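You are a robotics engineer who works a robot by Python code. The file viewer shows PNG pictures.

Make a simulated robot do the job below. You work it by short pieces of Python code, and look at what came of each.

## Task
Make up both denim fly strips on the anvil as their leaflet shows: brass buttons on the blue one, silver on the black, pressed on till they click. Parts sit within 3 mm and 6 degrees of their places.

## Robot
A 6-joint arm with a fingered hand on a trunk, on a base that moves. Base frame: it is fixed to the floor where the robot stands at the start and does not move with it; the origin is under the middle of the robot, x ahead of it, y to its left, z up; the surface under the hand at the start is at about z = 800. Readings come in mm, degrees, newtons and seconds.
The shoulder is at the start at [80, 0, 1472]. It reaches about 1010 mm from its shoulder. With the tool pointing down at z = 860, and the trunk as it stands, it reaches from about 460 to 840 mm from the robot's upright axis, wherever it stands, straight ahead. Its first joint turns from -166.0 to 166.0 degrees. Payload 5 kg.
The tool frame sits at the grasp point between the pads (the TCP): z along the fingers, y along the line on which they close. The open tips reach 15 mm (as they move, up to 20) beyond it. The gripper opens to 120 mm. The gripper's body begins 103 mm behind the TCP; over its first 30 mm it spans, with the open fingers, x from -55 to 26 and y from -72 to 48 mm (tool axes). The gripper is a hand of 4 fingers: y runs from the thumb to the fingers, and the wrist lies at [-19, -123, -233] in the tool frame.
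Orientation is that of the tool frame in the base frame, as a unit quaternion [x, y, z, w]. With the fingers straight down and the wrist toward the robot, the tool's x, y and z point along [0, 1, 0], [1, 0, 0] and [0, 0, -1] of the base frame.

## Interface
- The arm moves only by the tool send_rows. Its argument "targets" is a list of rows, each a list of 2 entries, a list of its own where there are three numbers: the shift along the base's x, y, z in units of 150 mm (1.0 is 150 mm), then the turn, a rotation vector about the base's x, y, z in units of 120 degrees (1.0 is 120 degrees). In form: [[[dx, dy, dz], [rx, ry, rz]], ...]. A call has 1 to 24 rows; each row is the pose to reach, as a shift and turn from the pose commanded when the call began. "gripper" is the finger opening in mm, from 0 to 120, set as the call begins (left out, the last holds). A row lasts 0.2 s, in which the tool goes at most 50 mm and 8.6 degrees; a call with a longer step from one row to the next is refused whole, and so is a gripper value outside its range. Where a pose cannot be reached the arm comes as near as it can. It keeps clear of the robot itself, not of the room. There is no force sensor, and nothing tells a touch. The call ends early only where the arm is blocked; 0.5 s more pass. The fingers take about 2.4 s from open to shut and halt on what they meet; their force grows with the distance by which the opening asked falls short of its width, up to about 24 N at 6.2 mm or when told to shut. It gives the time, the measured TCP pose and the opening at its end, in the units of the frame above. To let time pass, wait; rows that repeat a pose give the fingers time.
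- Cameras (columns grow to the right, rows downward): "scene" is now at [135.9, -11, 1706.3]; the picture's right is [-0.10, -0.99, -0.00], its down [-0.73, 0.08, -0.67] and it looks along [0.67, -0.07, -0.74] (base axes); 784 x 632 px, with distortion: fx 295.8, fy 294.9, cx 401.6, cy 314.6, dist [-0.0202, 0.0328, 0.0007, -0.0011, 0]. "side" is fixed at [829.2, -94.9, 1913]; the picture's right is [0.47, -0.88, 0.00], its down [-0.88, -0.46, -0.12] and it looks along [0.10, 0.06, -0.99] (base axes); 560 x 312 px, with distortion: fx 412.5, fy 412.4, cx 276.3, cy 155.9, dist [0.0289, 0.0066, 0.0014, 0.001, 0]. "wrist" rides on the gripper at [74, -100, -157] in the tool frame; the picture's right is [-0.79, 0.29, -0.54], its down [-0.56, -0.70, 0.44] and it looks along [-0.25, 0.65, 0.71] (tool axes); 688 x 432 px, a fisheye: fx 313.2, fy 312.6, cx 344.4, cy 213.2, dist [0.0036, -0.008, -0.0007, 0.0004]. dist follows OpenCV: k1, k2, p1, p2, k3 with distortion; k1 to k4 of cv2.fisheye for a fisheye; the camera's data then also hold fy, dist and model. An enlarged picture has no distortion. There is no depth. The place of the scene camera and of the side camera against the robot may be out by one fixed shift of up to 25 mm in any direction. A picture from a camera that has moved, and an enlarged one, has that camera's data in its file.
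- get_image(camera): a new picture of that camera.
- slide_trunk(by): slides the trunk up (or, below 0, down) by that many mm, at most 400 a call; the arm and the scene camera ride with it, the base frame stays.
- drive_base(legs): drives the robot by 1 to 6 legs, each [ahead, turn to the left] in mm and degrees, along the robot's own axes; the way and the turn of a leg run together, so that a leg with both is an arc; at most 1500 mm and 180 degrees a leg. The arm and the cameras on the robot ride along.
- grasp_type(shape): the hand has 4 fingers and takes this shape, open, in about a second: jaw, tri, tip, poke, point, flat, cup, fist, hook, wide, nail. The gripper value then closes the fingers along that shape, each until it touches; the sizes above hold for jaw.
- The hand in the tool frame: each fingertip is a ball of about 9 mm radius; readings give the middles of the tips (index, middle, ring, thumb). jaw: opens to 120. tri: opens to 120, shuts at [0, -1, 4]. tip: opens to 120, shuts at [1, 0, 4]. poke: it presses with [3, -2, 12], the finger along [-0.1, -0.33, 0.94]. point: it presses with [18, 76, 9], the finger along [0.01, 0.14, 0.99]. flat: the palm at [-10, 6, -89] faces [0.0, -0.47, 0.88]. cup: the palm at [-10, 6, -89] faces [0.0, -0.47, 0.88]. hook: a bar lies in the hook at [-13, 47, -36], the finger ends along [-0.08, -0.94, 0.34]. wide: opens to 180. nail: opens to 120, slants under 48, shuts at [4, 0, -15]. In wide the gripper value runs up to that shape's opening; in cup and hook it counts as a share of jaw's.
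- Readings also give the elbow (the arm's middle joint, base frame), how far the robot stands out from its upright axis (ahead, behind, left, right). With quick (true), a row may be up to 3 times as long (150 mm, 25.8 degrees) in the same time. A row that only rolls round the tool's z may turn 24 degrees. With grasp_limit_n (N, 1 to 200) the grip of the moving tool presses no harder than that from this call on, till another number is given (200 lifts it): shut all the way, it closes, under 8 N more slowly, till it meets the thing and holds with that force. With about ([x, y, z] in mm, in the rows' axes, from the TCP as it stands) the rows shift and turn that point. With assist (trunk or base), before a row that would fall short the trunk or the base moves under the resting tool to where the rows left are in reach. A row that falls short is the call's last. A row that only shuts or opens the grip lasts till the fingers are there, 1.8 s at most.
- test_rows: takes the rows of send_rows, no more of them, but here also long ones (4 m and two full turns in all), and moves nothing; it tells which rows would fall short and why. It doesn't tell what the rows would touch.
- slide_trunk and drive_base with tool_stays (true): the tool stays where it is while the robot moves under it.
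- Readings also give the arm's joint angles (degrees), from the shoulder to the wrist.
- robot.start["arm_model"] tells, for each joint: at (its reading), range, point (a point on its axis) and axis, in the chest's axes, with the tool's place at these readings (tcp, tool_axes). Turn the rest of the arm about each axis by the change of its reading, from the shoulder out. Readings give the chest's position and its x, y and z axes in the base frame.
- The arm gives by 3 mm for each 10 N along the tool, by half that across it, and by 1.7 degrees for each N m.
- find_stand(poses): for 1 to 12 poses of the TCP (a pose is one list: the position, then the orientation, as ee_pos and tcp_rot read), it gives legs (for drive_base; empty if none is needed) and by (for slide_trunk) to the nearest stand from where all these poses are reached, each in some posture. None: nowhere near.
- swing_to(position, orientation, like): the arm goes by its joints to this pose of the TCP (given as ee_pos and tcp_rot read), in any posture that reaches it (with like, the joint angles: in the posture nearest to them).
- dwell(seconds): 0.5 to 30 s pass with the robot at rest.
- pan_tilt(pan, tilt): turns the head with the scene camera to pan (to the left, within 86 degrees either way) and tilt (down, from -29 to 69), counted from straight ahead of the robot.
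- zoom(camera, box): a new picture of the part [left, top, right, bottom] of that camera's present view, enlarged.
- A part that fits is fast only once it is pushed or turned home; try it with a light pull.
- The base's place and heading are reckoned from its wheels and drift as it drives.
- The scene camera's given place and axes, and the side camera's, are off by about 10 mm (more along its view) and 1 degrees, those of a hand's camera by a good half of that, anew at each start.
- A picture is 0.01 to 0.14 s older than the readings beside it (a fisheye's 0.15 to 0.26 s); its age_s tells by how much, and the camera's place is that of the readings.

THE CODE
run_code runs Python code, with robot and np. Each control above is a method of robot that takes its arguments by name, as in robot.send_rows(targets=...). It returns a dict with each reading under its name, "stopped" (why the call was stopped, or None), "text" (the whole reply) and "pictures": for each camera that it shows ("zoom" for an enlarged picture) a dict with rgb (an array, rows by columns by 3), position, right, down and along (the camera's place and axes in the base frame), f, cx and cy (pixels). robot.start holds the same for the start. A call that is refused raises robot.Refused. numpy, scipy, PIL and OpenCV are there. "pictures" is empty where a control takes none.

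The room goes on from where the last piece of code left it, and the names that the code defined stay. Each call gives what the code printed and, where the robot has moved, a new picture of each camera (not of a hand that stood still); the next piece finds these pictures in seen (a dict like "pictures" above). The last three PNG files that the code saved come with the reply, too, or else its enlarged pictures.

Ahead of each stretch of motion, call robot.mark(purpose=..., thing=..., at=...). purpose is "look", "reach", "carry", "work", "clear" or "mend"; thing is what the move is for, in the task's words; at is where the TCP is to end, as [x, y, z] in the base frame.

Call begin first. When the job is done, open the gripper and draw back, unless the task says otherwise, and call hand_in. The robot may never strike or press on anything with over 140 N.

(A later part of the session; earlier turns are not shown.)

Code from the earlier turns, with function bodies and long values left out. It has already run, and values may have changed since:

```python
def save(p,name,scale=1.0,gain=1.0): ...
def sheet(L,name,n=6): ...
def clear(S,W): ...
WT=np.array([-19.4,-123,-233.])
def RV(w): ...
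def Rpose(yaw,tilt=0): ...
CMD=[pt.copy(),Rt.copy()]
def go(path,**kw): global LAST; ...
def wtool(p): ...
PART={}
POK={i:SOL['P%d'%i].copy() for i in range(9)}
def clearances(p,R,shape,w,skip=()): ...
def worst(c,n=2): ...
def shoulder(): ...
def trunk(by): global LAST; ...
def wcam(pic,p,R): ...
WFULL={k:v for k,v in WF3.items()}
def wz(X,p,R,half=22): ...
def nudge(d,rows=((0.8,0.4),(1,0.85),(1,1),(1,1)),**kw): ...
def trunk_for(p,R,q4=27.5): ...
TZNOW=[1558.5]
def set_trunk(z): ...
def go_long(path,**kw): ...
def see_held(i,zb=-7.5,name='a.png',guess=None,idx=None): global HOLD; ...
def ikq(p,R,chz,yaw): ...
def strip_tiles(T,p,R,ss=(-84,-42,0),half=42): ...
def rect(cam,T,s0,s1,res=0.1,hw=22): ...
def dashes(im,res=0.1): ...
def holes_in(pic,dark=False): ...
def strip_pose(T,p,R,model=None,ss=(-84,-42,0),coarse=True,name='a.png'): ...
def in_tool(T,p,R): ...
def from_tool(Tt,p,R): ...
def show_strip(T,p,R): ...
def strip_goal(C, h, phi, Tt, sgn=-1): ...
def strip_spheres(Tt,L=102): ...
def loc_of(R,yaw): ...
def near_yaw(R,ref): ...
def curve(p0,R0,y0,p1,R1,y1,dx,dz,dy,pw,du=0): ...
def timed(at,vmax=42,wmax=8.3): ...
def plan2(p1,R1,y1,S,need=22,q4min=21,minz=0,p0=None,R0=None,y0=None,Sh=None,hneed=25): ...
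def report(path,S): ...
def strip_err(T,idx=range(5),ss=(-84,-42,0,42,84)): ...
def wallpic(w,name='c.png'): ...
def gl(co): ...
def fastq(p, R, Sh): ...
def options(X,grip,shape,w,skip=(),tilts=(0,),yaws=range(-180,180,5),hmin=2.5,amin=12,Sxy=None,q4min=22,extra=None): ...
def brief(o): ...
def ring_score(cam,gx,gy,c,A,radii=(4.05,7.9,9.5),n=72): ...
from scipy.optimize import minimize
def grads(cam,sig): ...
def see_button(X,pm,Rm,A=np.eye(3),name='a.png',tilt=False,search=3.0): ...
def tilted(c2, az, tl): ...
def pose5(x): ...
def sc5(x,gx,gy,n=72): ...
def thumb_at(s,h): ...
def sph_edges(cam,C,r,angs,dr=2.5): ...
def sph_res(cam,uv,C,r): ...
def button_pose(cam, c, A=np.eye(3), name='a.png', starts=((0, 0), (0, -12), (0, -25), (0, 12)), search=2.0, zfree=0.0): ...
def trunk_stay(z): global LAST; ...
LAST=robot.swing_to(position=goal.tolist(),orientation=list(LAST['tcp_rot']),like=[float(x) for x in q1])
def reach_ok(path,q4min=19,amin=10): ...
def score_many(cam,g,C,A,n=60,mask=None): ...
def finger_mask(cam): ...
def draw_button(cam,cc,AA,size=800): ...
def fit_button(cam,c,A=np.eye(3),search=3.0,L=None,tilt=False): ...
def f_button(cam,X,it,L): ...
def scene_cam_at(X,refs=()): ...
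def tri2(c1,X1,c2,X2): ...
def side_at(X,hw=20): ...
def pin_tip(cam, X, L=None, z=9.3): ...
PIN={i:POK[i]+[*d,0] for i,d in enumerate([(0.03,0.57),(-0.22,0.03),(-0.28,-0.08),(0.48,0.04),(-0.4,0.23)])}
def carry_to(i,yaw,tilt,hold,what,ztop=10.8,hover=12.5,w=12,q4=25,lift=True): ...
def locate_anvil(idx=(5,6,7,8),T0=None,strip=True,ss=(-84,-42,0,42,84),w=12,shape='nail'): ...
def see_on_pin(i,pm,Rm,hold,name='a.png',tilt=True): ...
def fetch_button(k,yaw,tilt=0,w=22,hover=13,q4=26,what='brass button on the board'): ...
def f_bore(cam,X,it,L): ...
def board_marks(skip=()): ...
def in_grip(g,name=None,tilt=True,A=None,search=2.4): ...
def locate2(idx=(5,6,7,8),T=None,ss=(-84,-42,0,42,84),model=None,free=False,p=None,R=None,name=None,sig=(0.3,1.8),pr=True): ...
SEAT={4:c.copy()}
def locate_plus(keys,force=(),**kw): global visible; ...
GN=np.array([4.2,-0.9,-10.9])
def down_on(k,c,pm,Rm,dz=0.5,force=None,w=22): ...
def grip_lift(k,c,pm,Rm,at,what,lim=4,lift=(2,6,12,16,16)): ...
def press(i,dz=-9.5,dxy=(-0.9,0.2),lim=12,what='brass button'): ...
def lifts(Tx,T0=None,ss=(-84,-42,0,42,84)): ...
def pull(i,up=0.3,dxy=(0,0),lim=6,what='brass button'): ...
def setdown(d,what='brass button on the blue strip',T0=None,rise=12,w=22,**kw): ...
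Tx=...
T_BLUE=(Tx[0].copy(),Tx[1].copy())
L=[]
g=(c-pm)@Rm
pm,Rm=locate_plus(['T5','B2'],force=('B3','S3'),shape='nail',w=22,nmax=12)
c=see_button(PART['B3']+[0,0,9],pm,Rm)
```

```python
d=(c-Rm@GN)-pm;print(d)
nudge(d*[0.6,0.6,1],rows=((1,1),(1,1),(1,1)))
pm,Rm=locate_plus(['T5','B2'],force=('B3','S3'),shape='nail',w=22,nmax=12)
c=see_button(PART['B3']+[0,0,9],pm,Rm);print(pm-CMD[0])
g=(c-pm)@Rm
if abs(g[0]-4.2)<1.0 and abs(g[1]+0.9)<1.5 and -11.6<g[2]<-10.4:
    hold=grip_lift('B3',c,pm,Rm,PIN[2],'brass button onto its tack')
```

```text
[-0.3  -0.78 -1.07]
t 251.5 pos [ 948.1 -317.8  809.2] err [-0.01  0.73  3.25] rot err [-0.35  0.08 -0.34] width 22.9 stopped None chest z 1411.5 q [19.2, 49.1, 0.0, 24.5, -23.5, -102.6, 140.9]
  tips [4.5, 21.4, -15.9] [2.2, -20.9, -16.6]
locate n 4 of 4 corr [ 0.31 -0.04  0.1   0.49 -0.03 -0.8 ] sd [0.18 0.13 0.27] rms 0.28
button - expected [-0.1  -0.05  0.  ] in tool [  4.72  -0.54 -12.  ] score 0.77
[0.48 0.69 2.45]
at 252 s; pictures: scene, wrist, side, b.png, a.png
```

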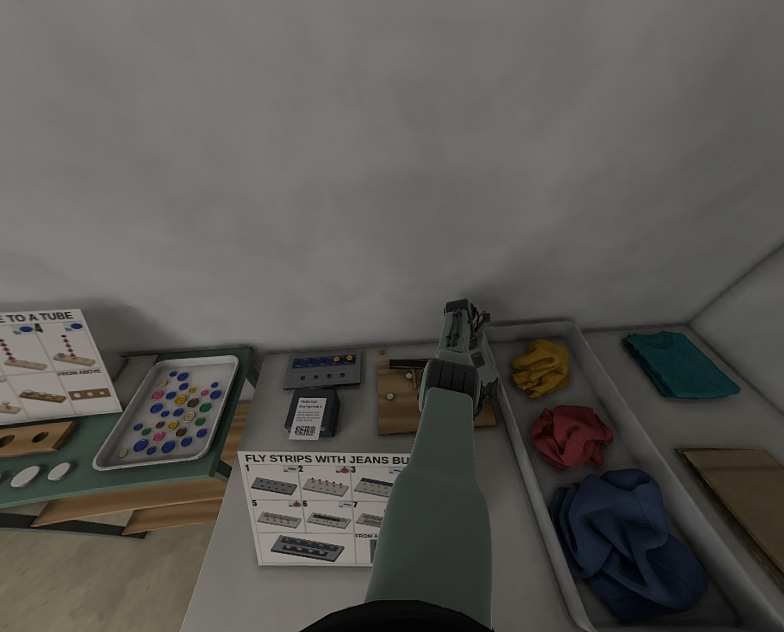

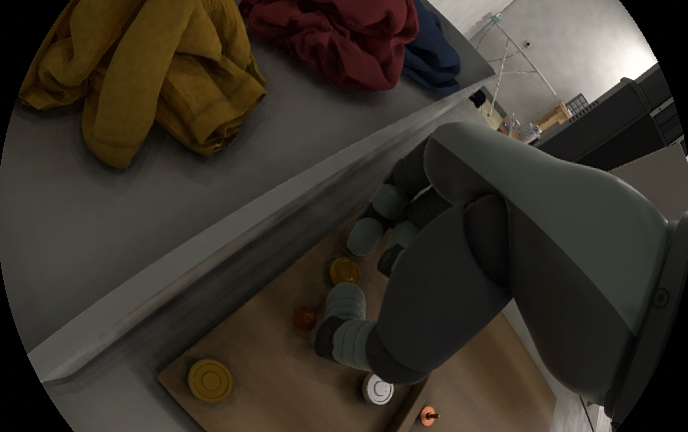

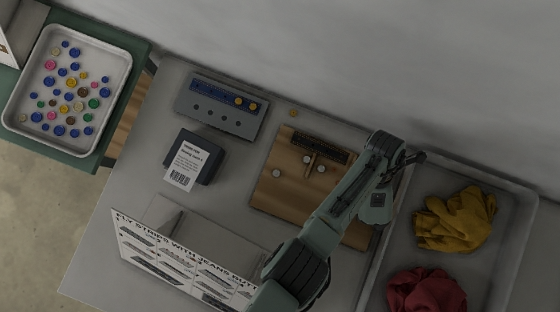

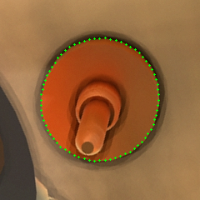

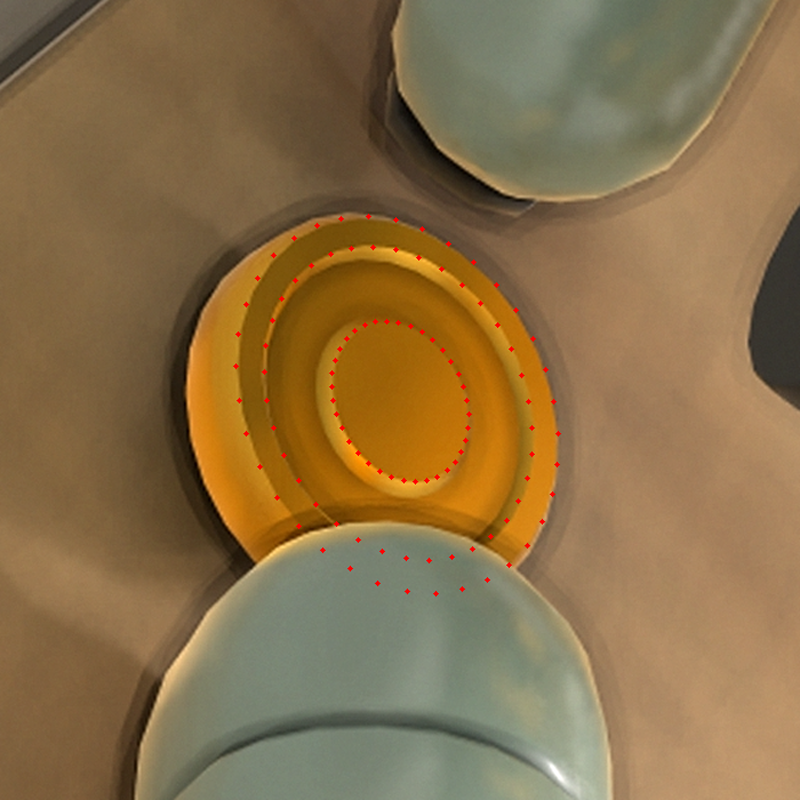

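```python
def grip_lift2(k,keys,force,at,what,adj=(0,0,0),lim=4,lift=(2,6,12,16,16)):
    p=CMD[0]+np.array(adj,float);go([(p,CMD[1])]*(3 if np.any(adj) else 2),gripper=0,grasp_limit_n=lim)
    pm,Rm=locate_plus([q for q in keys if q!=k],force=[q for q in force if q!=k],shape='nail',w=12,nmax=12,name=None)
    c=see_button(PART[k]+[0,0,9],pm,Rm,name=None or 'a.png');g1=(c-pm)@Rm;g1,La=in_grip(g1)
    robot.mark(purpose='carry',thing=what,at=list(map(float,at)))
    go([(CMD[0]+[0,0,d],CMD[1]) for d in lift])
    g2,Lb=in_grip(g1);save(np.hstack([La,Lb]),'a.png',1)
    o=wtool(WFULL)['position'];d=g2-o;t=(g1[1]-o[1])/d[1];h=o+d*t;print('hold',h,'g1',g1,'g2',g2)
    return h
hold=grip_lift2('B3',['T5','B2'],['S3'],PIN[2],'brass button onto its tack',adj=(0,0,0.7))
```

```text
t 253.0 pos [ 948.6 -319.1  809.7] err [ 0.49 -0.57  3.05] rot err [-0.35  0.08 -0.34] width 13.0 stopped None chest z 1411.5 q [19.2, 48.6, 0.0, 25.5, -23.6, -103.1, 140.7]
  tips [5.1, 13.7, -14.7] [3.0, -20.2, -17.1]
locate n 3 of 3 corr [ 0.04  0.07  0.07  0.06  1.15 -0.14] sd [0.19 0.19 0.38] rms 0.45
button - expected [0.4  0.41 0.  ] in tool [  4.46  -1.15 -10.83] score 0.49
  free lean: shift [0.01 0.  ] axis leans to x 3.2 y 1.0 deg score 0.49 -> 0.53
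  t 253.0 in grip [  4.49  -1.03 -10.83] score 0.49
t 254.3 pos [ 947.6 -319.6  824.9] err [-0.51 -1.07  2.25] rot err [-0.2   0.12 -0.34] width 13.2 stopped None chest z 1411.5 q [19.2, 45.9, 0.0, 33.8, -24.2, -108.2, 138.3]
  tips [5.1, 13.7, -14.7] [2.1, -19.2, -16.8]
  free lean: shift [0.12 0.  ] axis leans to x 2.1 y 2.0 deg score 0.50 -> 0.53
  t 254.3 in grip [  4.48  -1.23 -10.83] score 0.50
hold [  4.33  -1.03 -10.51] g1 [  4.49  -1.03 -10.83] g2 [  4.48  -1.23 -10.83]
at 254 s; pictures: scene, wrist, side, a.png
```

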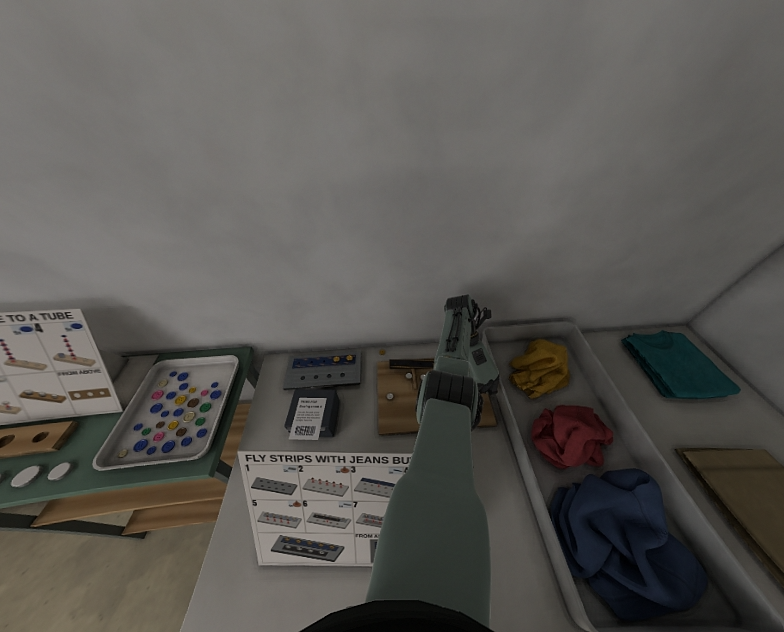

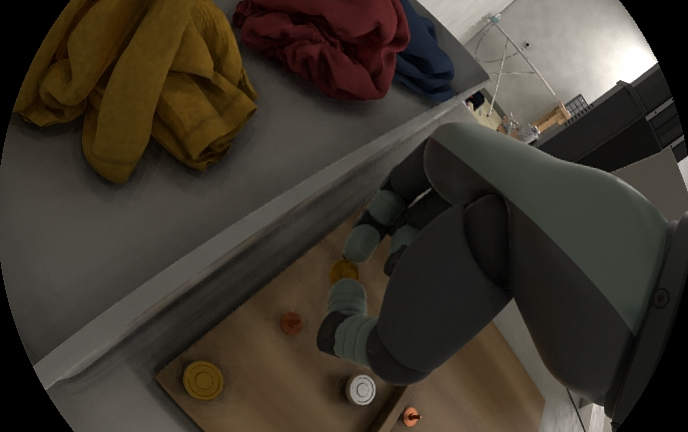

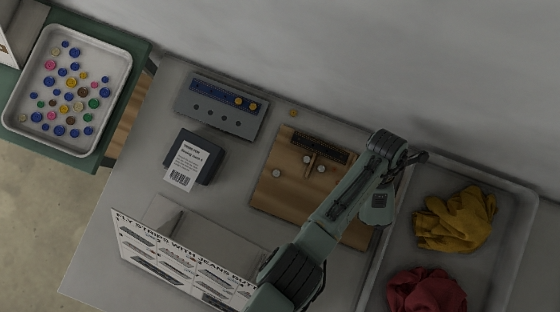

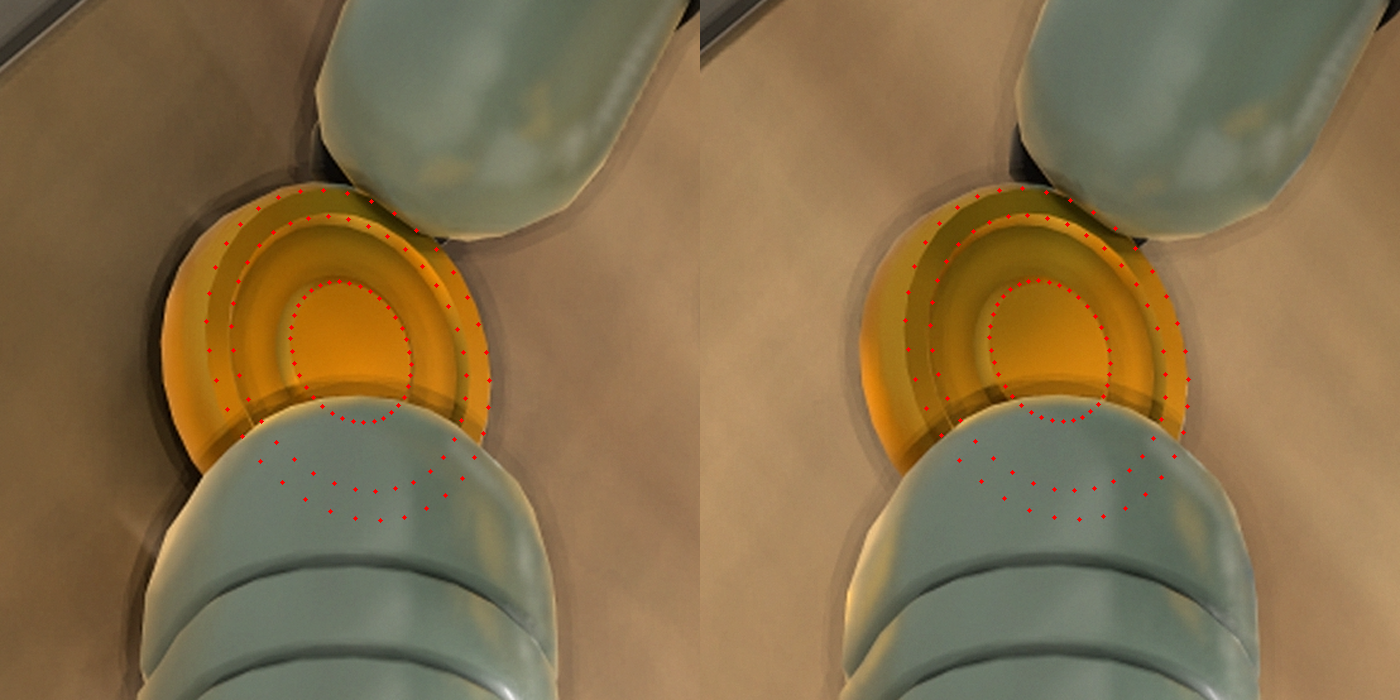

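```python
PART.pop('B3')
carry_to(2,-35,0,hold,'brass button onto its tack',ztop=11.2,hover=9.0)
pm,Rm,Tx=locate2()
c=see_on_pin(2,pm,Rm,hold)
```

```text
trunk 146.4 pos [949.8, -317.9, 971.4] err [1.69 0.63 2.35] chest z 1557.5 q [19.3, 46.2, 0.0, 33.4, -24.2, -108.0, 138.4] None
final wall 9 box 71 arm (array(41.33), np.float64(25.235114720906243)) at hover (array(32.63), np.float64(30.946501323770214)) drop 68.16898401375329
plan (dx,dz,dyaw,pw) (0, 30, 0, 1) short by 0 arm 67 hand 22 q4 32 q6 111
(16, 66.5, [40, 38, 29, 23, 19, 17, 18, 21, 25, 31, 38, 46, 39, 24, 15, 12], 93)
reach: arm 68 q4 32..60 True
t 260.2 pos [1018.   172.8  895.9] err [-0.16  0.39  2.8 ] rot err [-0.1  -0.05  0.03] width 12.9 stopped None chest z 1557.5 q [-26.8, 39.2, 0.0, 33.7, -38.9, -64.1, 84.5]
  tips [5.1, 13.7, -14.7] [3.8, -19.2, -17.3]
trunk -68.2 pos [1018.5, 173.1, 827.7] err [0.34 0.69 2.8 ] chest z 1490.3 q [-26.7, 39.3, 0.0, 33.4, -38.9, -64.0, 84.7] None
rims [5, 6] dashes [39, 44, 25] corr [ 0.02  0.12  0.27  0.47 -1.19  0.09] sd [0.07 0.1  0.07] strip change [-0.    0.   -0.   -0.07  0.18 -0.  ] med 0.10
  free lean: shift [0.04 0.21] axis leans to x -4.0 y -2.0 deg score 0.47 -> 0.57
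button top - pin base [-0.16  0.01 23.06] in tool [  4.89  -1.36 -10.51] score 0.47 | pose - cmd [ 0.81 -0.5   2.88]
at 262 s; pictures: scene, wrist, side, a.png
```

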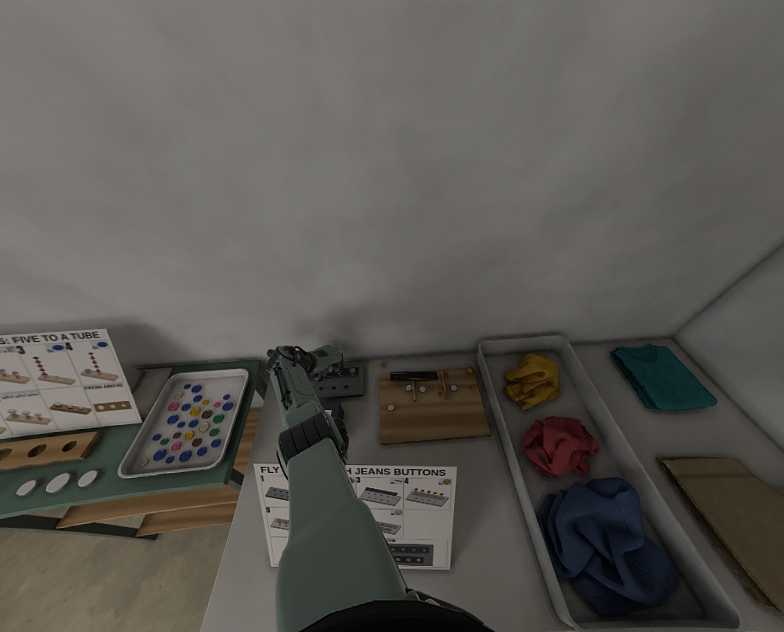

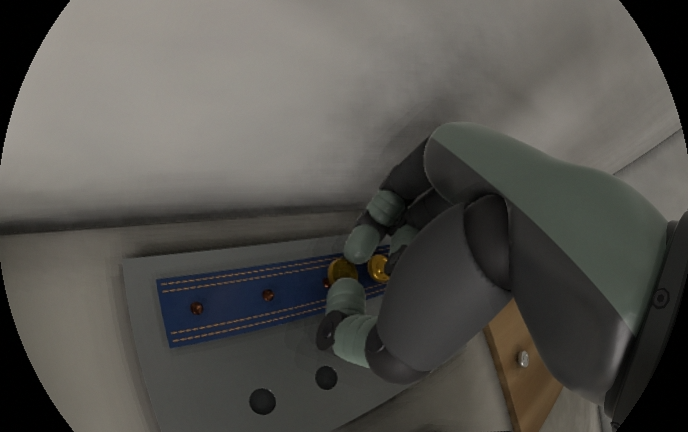

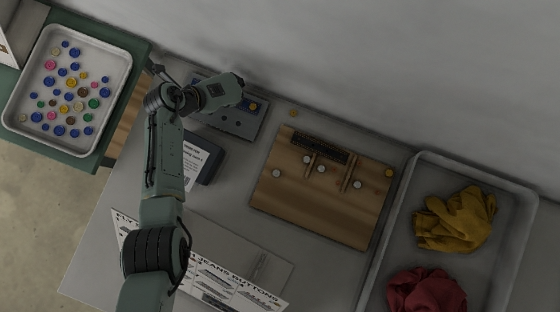

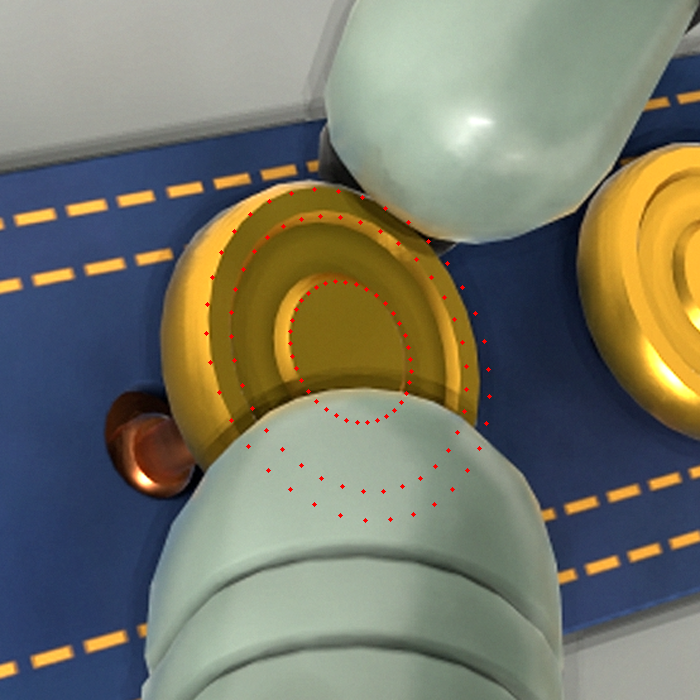

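```python
set_trunk(TZNOW[0]-10.2)
pm,Rm,Tx=locate2()
c=see_on_pin(2,pm,Rm,hold)
```

```text
trunk -10.2 pos [1019.7, 172.0, 818.6] err [ 1.54 -0.41  3.9 ] chest z 1479.0 q [-26.7, 39.3, 0.0, 33.5, -38.9, -64.0, 84.6] None
rims [5, 6] dashes [39, 44, 21] corr [-0.    0.15 -0.04 -1.37 -0.55 -0.04] sd [0.06 0.09 0.06] strip change [ 0.    0.    0.   -0.05  0.16 -0.  ] med 0.07
  free lean: shift [0.13 0.28] axis leans to x 3.5 y 5.6 deg score 0.48 -> 0.53
button top - pin base [-0.29  0.07 13.84] in tool [  5.6   -1.24 -10.51] score 0.48 | pose - cmd [ 0.18 -0.95  3.86]
at 262 s; pictures: scene, wrist, side, a.png
```

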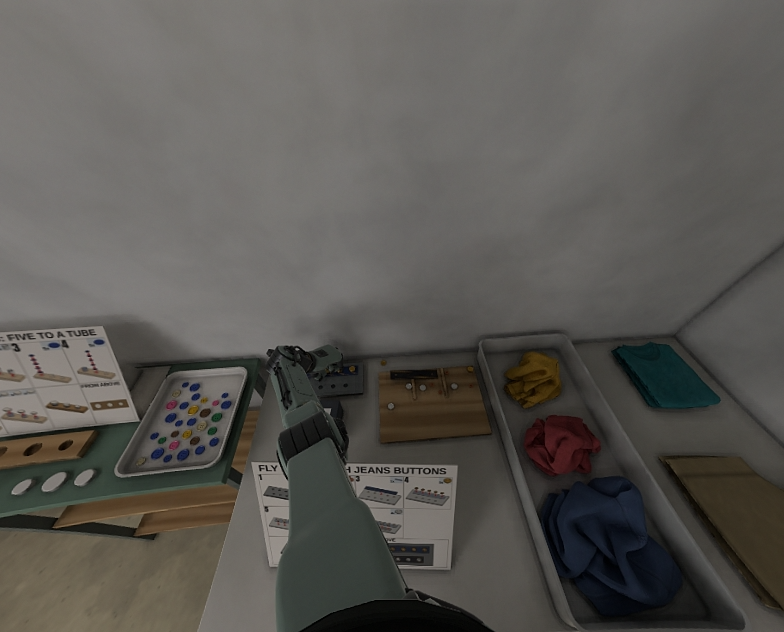

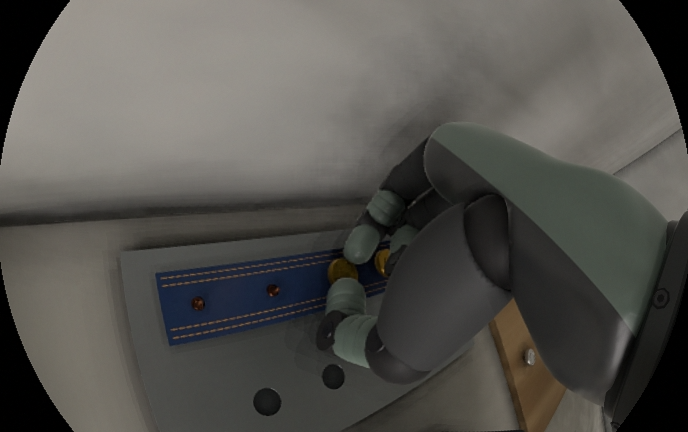

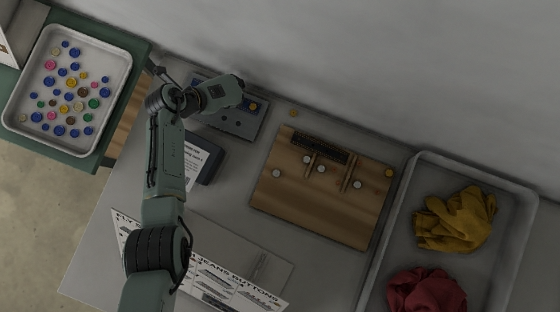

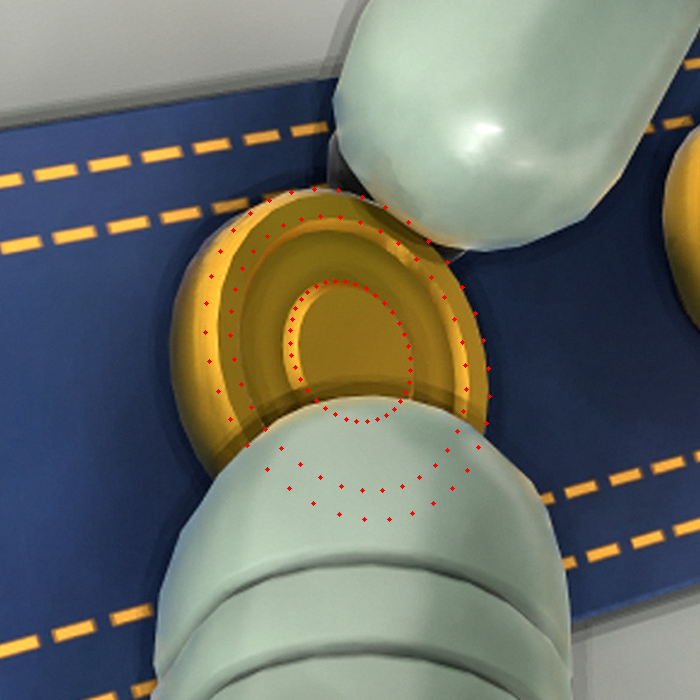

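```python
def lean_fit(c,pm,Rm,name='a.png',rng=(-10,-5,0,5,10)):
    cam=wcam(wz(c,pm,Rm,32),pm,Rm);ppm=cam['f']/np.linalg.norm(c-cam['position']);mask=finger_mask(cam);g1=grads(cam,max(0.16*ppm,1.0));g2=grads(cam,max(0.11*ppm,0.9))
    v=np.arange(-1.6,1.61,0.2);O=np.array([(a,b,0) for a in v for b in v]);st=[]
    for a in rng:
        for b in rng:
            s=score_many(cam,g1,c+O,RV([a,b,0]),40,mask);j=s.argmax();st.append((s[j],*O[j][:2],a,b))
    st.sort(reverse=True);out=[]
    for s in st[:5]:
        x0=np.array(s[1:],float)
        for g in (g1,g2): f=minimize(lambda x:-score_many(cam,g,(c+[*x[:2],0])[None],RV([x[2],x[3],0]),120,mask)[0],x0,method='Nelder-Mead',options=dict(initial_simplex=np.vstack([x0,x0+np.diag([.1,.1,2,2])]),xatol=0.01,fatol=1e-5));x0=f.x
        out.append((f.fun,*f.x))
    out.sort();x=np.array(out[0][1:]);A=RV([x[2],x[3],0]);cc=c+[*x[:2],0];n=A[:,2]
    print('lean fit: scores',np.round([-o[0] for o in out],2),'axis leans to x %.1f y %.1f'%tuple(np.degrees(n[:2])),'in tool',(cc-pm)@Rm)
    if name: save(draw_button(cam,cc,A,700),name,1)
    return cc,A
cc,A=lean_fit(c,pm,Rm);print(cc-PIN[2],(cc-9*A[:,2])-PIN[2])
```

```text
lean fit: scores [0.57 0.55 0.55 0.55 0.54] axis leans to x 2.4 y 6.8 in tool [  5.91  -1.42 -10.51]
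[-0.25  0.43 13.84] [-0.63 -0.65  4.91]
at 262 s; pictures: a.png
```

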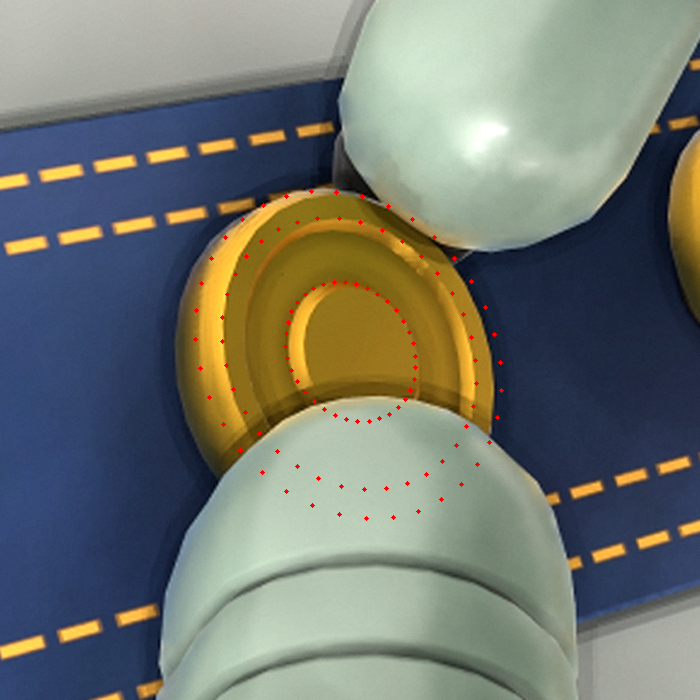

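```python
PRE=(CMD[0].copy(),pm-CMD[0],c.copy())
press(2,dz=-10.8,dxy=(-0.7,0.3))
pm,Rm,Tx=locate2()
c=see_on_pin(2,pm,Rm,hold)
```

```text
reach: arm 23 q4 25..30 True
t 263.5 pos [1019.2  173.9  815.6] err [ 1.74  1.19 11.7 ] rot err [ 0.32 -0.61 -0.08] width 14.8 stopped None chest z 1479.6 q [-26.7, 40.8, 0.0, 29.4, -39.8, -61.8, 86.6]
  tips [5.3, 13.3, -16.2] [3.0, -17.4, -16.8]
rims [5, 6] dashes [39, 44, 18] corr [-0.08  0.18  0.15  0.3  -1.27 -0.6 ] sd [0.06 0.1  0.06] strip change [-0.    0.    0.01  0.05  0.22 -0.  ] med 0.10
  free lean: shift [0.07 0.01] axis leans to x -0.1 y 0.4 deg score 0.58 -> 0.57
button top - pin base [ 1.14 -0.13 10.29] in tool [  4.67  -0.21 -10.5 ] score 0.58 | pose - cmd [ 2.05 -0.08 11.09]
at 264 s; pictures: scene, wrist, side, a.png
```

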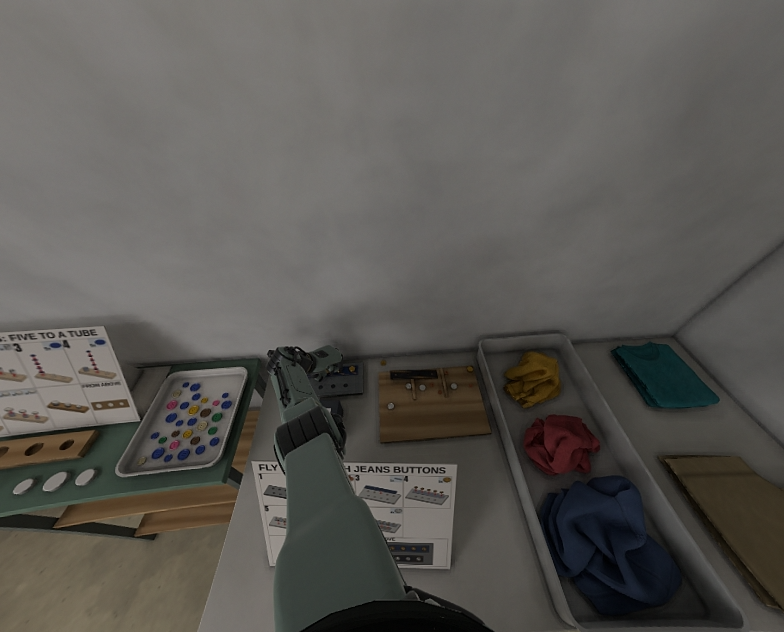

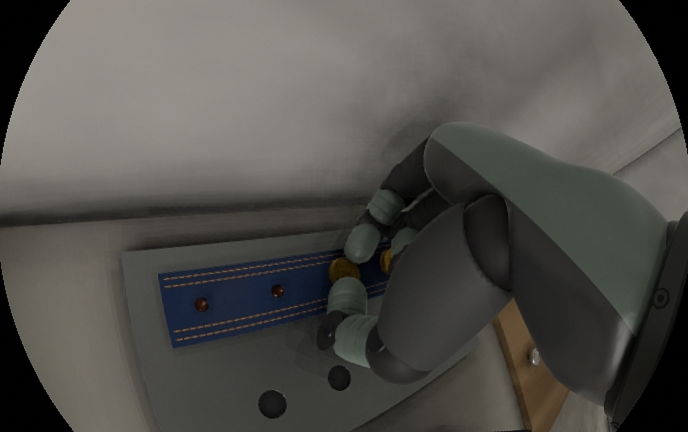

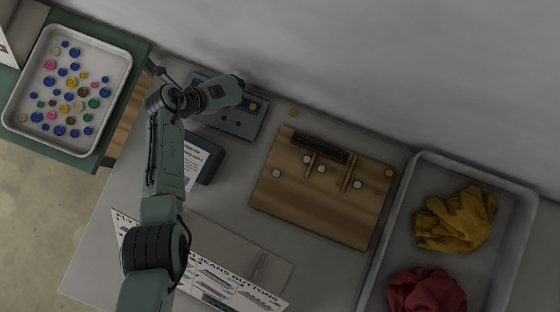

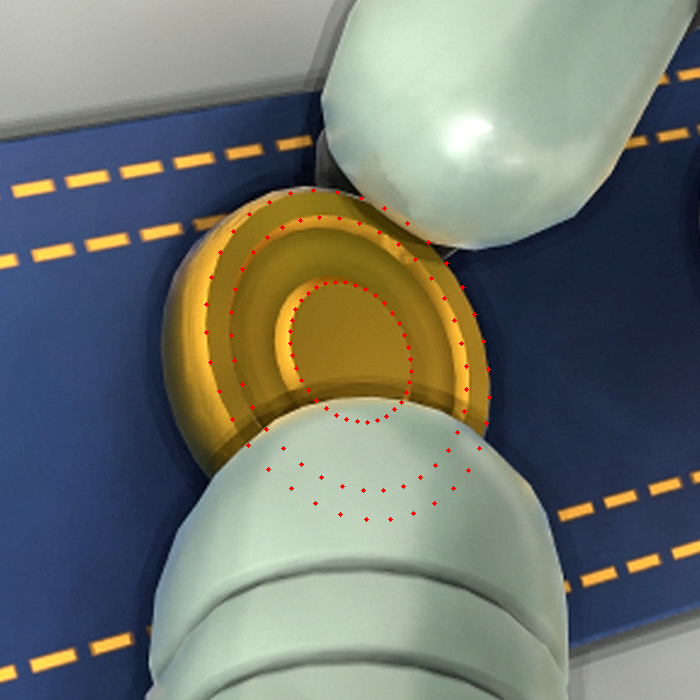

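```python
pull(2,up=1.1,dxy=(0.6,0.2))
pm,Rm,Tx=locate2(free=True,name='b.png')
c=see_on_pin(2,pm,Rm,hold);print(lifts(Tx))
```

```text
t 264.8 pos [1019.8  172.5  820.2] err [ 1.04 -0.11  4.4 ] rot err [-0.05 -0.15 -0.08] width 12.4 stopped None chest z 1479.3 q [-26.7, 39.3, 0.0, 33.5, -38.9, -64.0, 84.5]
  tips [5.3, 14.0, -16.0] [3.0, -18.6, -17.6]
rims [5, 6] dashes [38, 44, 19] corr [ 0.07 -0.02  0.19 -0.38 -0.6  -1.16] sd [0.07 0.13 0.34] strip change [-1.58  0.26  0.04 -0.05  0.2   2.93] med 0.09
  free lean: shift [-0.1  -0.01] axis leans to x -1.3 y -0.8 deg score 0.56 -> 0.58
button top - pin base [ 0.59  0.28 14.31] in tool [  5.27  -1.25 -10.51] score 0.56 | pose - cmd [ 0.66 -0.71  3.23]
[5.11, 4.02, 2.93, 1.84, 0.75]
at 265 s; pictures: scene, wrist, side, b.png, a.png
```

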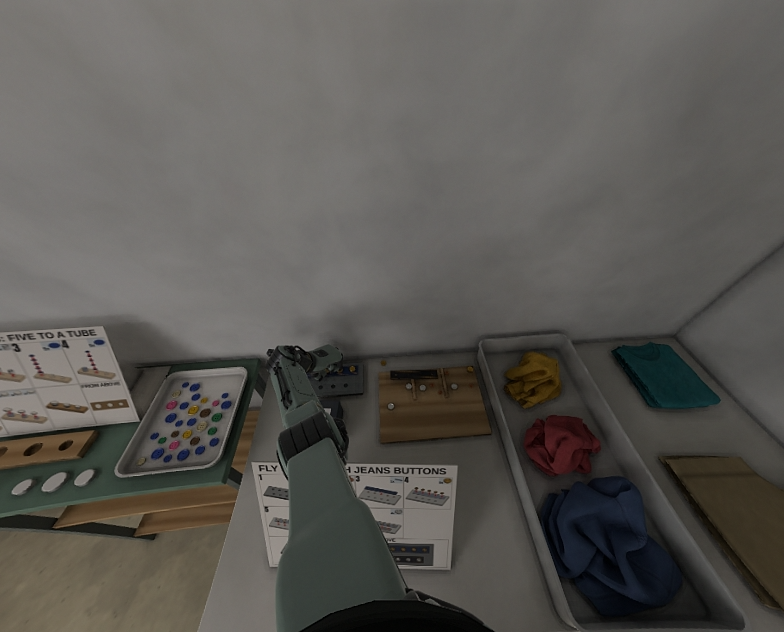

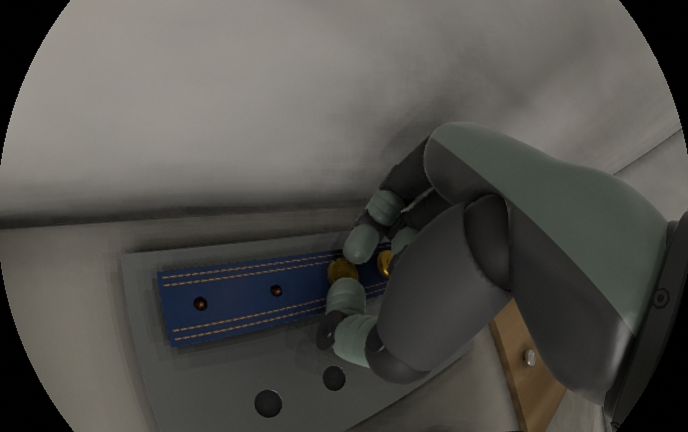

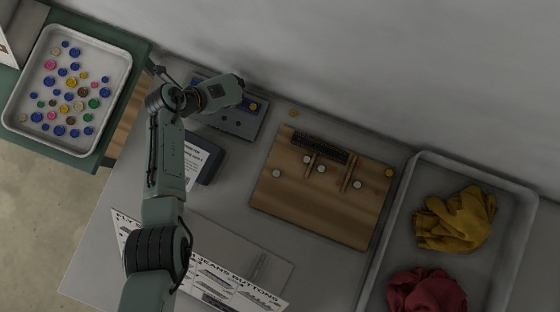

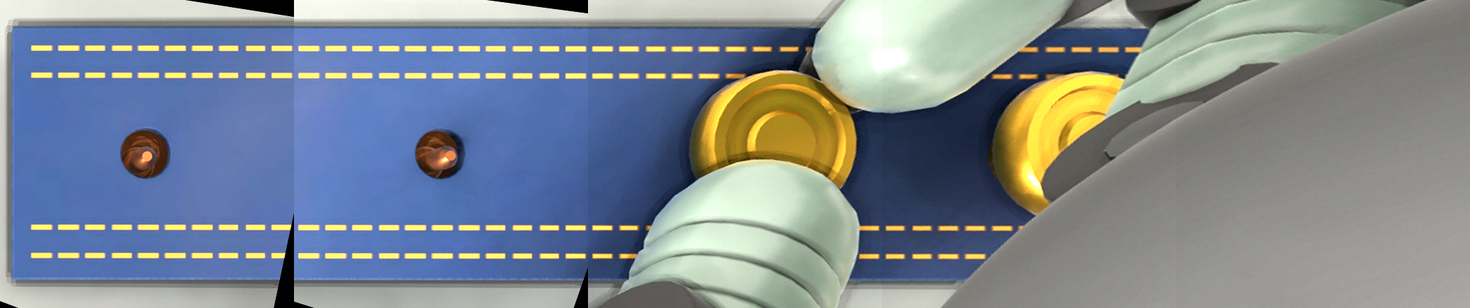

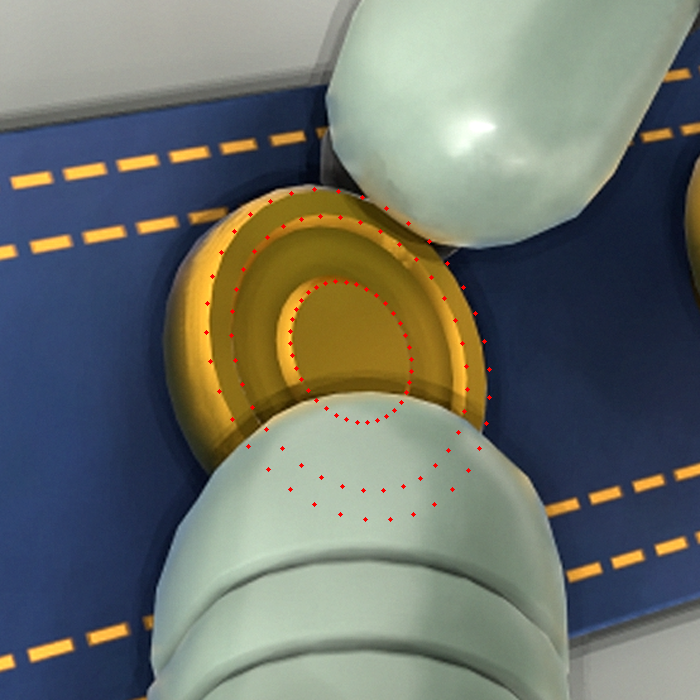

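```python
def setdown(dz,what='brass button on the blue strip',T0=None,rise=12,w=22,**kw):
    global LAST
    trunk(dz);TZNOW[0]+=dz
    p_,R_,Tx=locate2(free=True,T=T0,**kw);l=lifts(Tx,T0);print('lifts',l)
    if max(l[1:4])>0.8: print('NOT FLAT');return False
    robot.mark(purpose='clear',thing=what,at=(p_+[0,0,rise]).tolist())
    go([(CMD[0]+[0,0,z],CMD[1]) for z in (0.3,0.5,1.5,6,rise,rise)],gripper=w);return True
if setdown(-3.4):
    pm,Rm,Tx=locate2(free=True,name='b.png');print(lifts(Tx))
    pm,Rm,Tx=locate2()
    SEAT[2]=see_button(PIN[2]+[0,0,11.2],pm,Rm,tilt=True)
```

```text
trunk -3.4 pos [1020.4, 172.2, 816.8] err [ 1.64 -0.41  4.4 ] chest z 1475.5 q [-26.7, 39.2, 0.0, 33.8, -38.8, -64.2, 84.4] None
rims [5, 6] dashes [39, 44, 19] corr [ 0.08 -0.02  0.18 -0.88 -0.45 -0.43] sd [0.06 0.13 0.33] strip change [ 0.04  0.51  0.07 -0.16  0.31  0.11] med 0.12
lifts [-0.08, 0.01, 0.11, 0.2, 0.3]
t 267.7 pos [1018.4  173.1  826. ] err [-0.36  0.49  1.6 ] rot err [ 0.21 -0.15  0.03] width 22.8 stopped None chest z 1475.7 q [-26.7, 37.5, 0.0, 39.1, -37.8, -67.0, 82.0]
  tips [3.9, 19.4, -16.0] [2.4, -21.2, -16.9]
rims [5, 6] dashes [39, 44, 27] corr [-0.03 -0.02  0.05  0.19 -1.66  1.84] sd [0.09 0.11 0.34] strip change [-0.11  0.18  0.01 -0.12  0.29 -0.03] med 0.09
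[0.01, -0.01, -0.03, -0.05, -0.07]
rims [5, 6] dashes [39, 44, 27] corr [-0.11  0.05  0.07  0.22 -1.61  1.85] sd [0.07 0.1  0.07] strip change [-0.    0.    0.02 -0.13  0.26 -0.  ] med 0.09
  free lean: shift [0.02 0.  ] axis leans to x -0.4 y 0.1 deg score 0.71 -> 0.71
button - expected [0.66 0.11 0.  ] in tool [ 5.95 -0.7   1.42] score 0.71
at 268 s; pictures: scene, wrist, side, b.png, a.png
```

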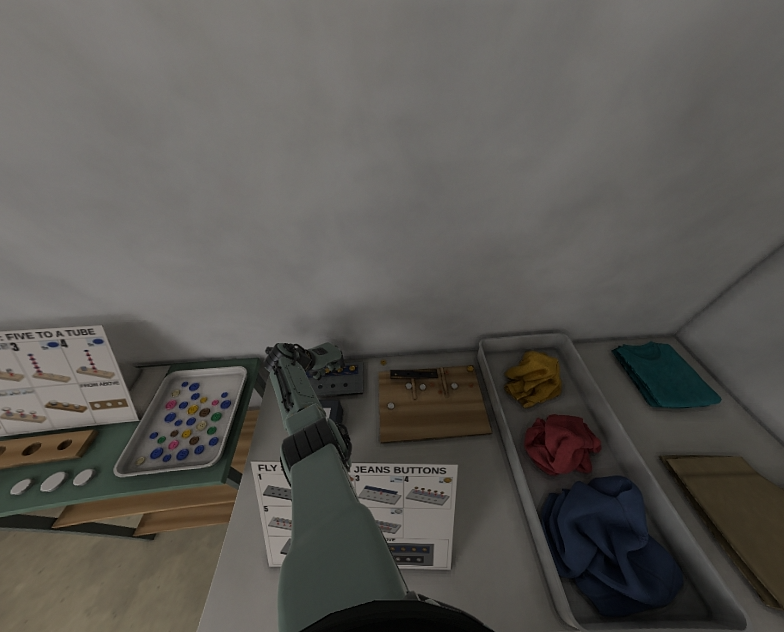

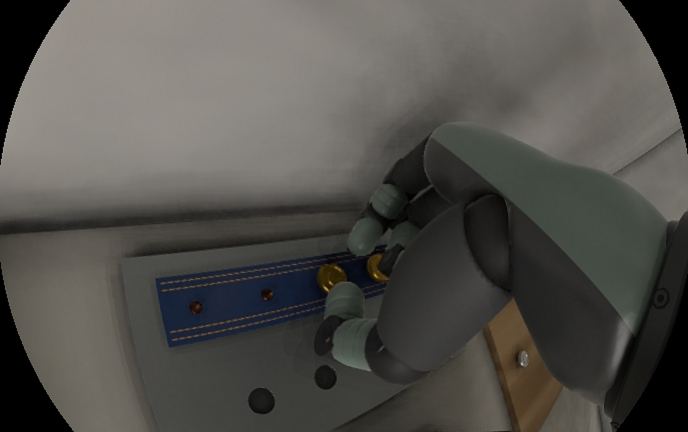

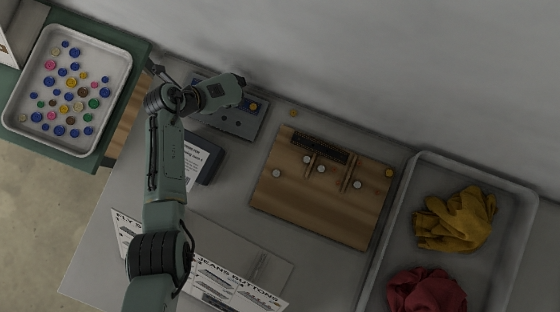

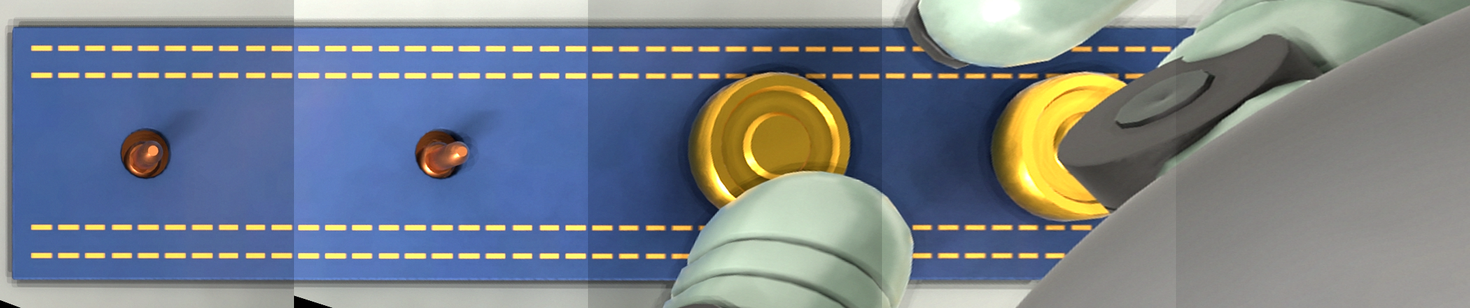

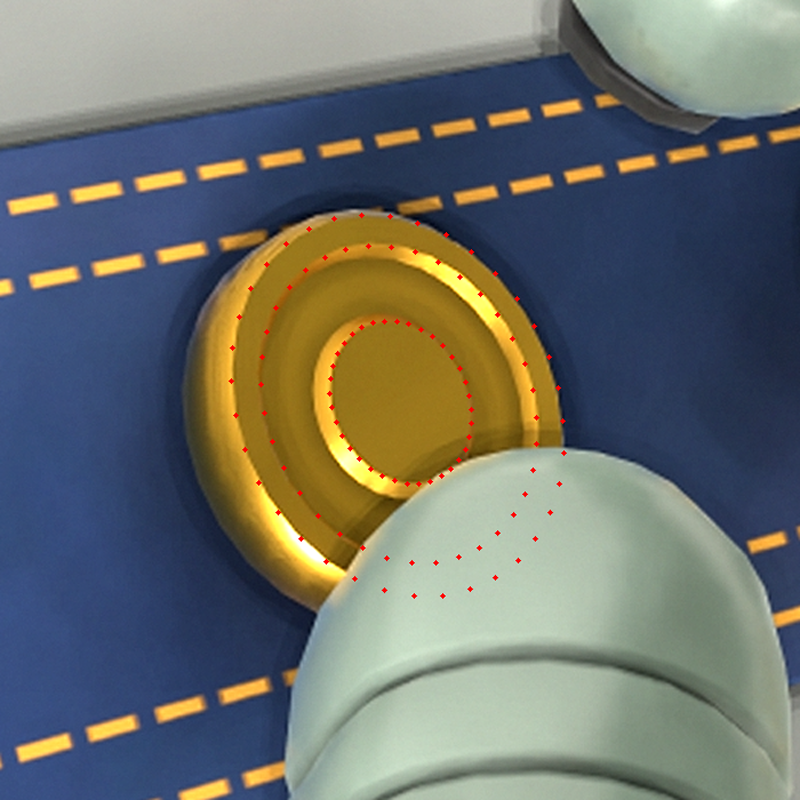

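```python
T_BLUE=(Tx[0].copy(),Tx[1].copy())
L=[]
for i in (0,1):
    cc,s=pin_tip(wcam(wz(PIN[i]+[0,0,9],pm,Rm,20),pm,Rm),PIN[i],L);print(i,cc-PIN[i],cc-POK[i],round(s,2))
    if s>0.5: PIN[i]=cc
for t in (-18,-22,-25,-28,-32):
    for y in (10,14,18,22,26,30):
        R=Rpose(y,t);f=PART['B2']+[0,0,9]-R@GN;zt=trunk_for(f,R,26);Sh=np.array([*shoulder()[:2],zt]);cl=clear(Sh,f+R@WT)
        print(t,y,worst(clearances(f,R,'nail',22,skip=('B2',)),3),'| up14',worst(clearances(f+[0,0,14],R,'nail',22,skip=('B2',)),2),'trunk',round(zt),'arm',round(float(cl[0])),'q4',round(float(cl[1])))
```

```text
0 [-0.04  0.    0.  ] [-0.05  0.05  0.  ] 0.98
1 [0.24 0.   0.  ] [ 0.02 -0.21  0.  ] 0.92
-18 10 tub -4 T5 9 wall 27 | up14 tub -4 T5 20 trunk 1554 arm 54 q4 26
-18 14 tub -2 T5 11 wall 28 | up14 tub -2 T5 21 trunk 1552 arm 53 q4 26
-18 18 tub -1 T5 13 wall 29 | up14 tub -1 T5 22 trunk 1549 arm 53 q4 26
-18 22 tub -1 T5 15 wall 31 | up14 tub -1 T5 24 trunk 1546 arm 54 q4 26
-18 26 tub -0 T5 18 wall 32 | up14 tub -0 T5 26 trunk 1541 arm 54 q4 26
-18 30 tub 0 T5 20 wall 34 | up14 tub 0 T5 28 trunk 1536 arm 54 q4 26
-22 10 tub -0 T5 9 wall 27 | up14 tub 1 T5 19 trunk 1558 arm 51 q4 26
-22 14 tub 2 T5 10 wall 28 | up14 tub 2 T5 20 trunk 1557 arm 50 q4 26
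-22 18 tub 2 T5 12 wall 30 | up14 tub 2 T5 22 trunk 1555 arm 50 q4 26
-22 22 tub 2 T5 14 wall 31 | up14 tub 2 T5 23 trunk 1553 arm 50 q4 26
-22 26 tub 3 T5 17 wall 33 | up14 tub 3 T5 25 trunk 1550 arm 50 q4 26
-22 30 tub 1 T5 19 wall 35 | up14 tub 1 T5 27 trunk 1546 arm 51 q4 26
-25 10 tub 2 T5 8 wall 27 | up14 tub 4 T5 19 trunk 1558 arm 47 q4 27
-25 14 tub 4 T5 9 wall 28 | up14 tub 4 T5 20 trunk 1558 arm 46 q4 27
-25 18 tub 5 T5 11 wall 30 | up14 tub 5 T5 21 trunk 1558 arm 46 q4 26
-25 22 tub 5 T5 13 wall 32 | up14 tub 5 T5 23 trunk 1557 arm 47 q4 26
-25 26 tub 5 T5 16 wall 34 | up14 tub 5 T5 24 trunk 1555 arm 47 q4 26
-25 30 tub 2 T5 19 wall 36 | up14 tub 2 T5 27 trunk 1551 arm 47 q4 26
-28 10 tub 5 T5 8 wall 27 | up14 tub 6 T5 19 trunk 1558 arm 43 q4 27
-28 14 tub 7 T5 9 wall 29 | up14 tub 7 T5 19 trunk 1558 arm 40 q4 28
-28 18 tub 7 T5 10 wall 30 | up14 tub 7 T5 20 trunk 1558 arm 38 q4 28
-28 22 tub 7 T5 13 wall 32 | up14 tub 8 T5 22 trunk 1558 arm 39 q4 28
-28 26 tub 6 T5 15 wall 34 | up14 tub 6 T5 24 trunk 1558 arm 43 q4 26
-28 30 tub 3 T5 18 wall 37 | up14 tub 3 T5 26 trunk 1556 arm 43 q4 26
-32 10 T5 7 tub 9 wall 27 | up14 tub 10 T5 18 trunk 1558 arm 39 q4 27
-32 14 T5 8 tub 10 wall 29 | up14 tub 11 T5 19 trunk 1558 arm 34 q4 29
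-32 18 T5 10 tub 11 wall 31 | up14 tub 11 T5 20 trunk 1558 arm 30 q4 29
-32 22 tub 10 T5 12 wall 33 | up14 tub 10 T5 21 trunk 1558 arm 29 q4 30
-32 26 tub 7 T5 14 wall 35 | up14 tub 7 T5 23 trunk 1558 arm 29 q4 29
-32 30 tub 4 T5 17 wall 37 | up14 tub 4 T5 25 trunk 1558 arm 32 q4 28
at 268 s; pictures: 1247_zoom.png, 1248_zoom.png
```

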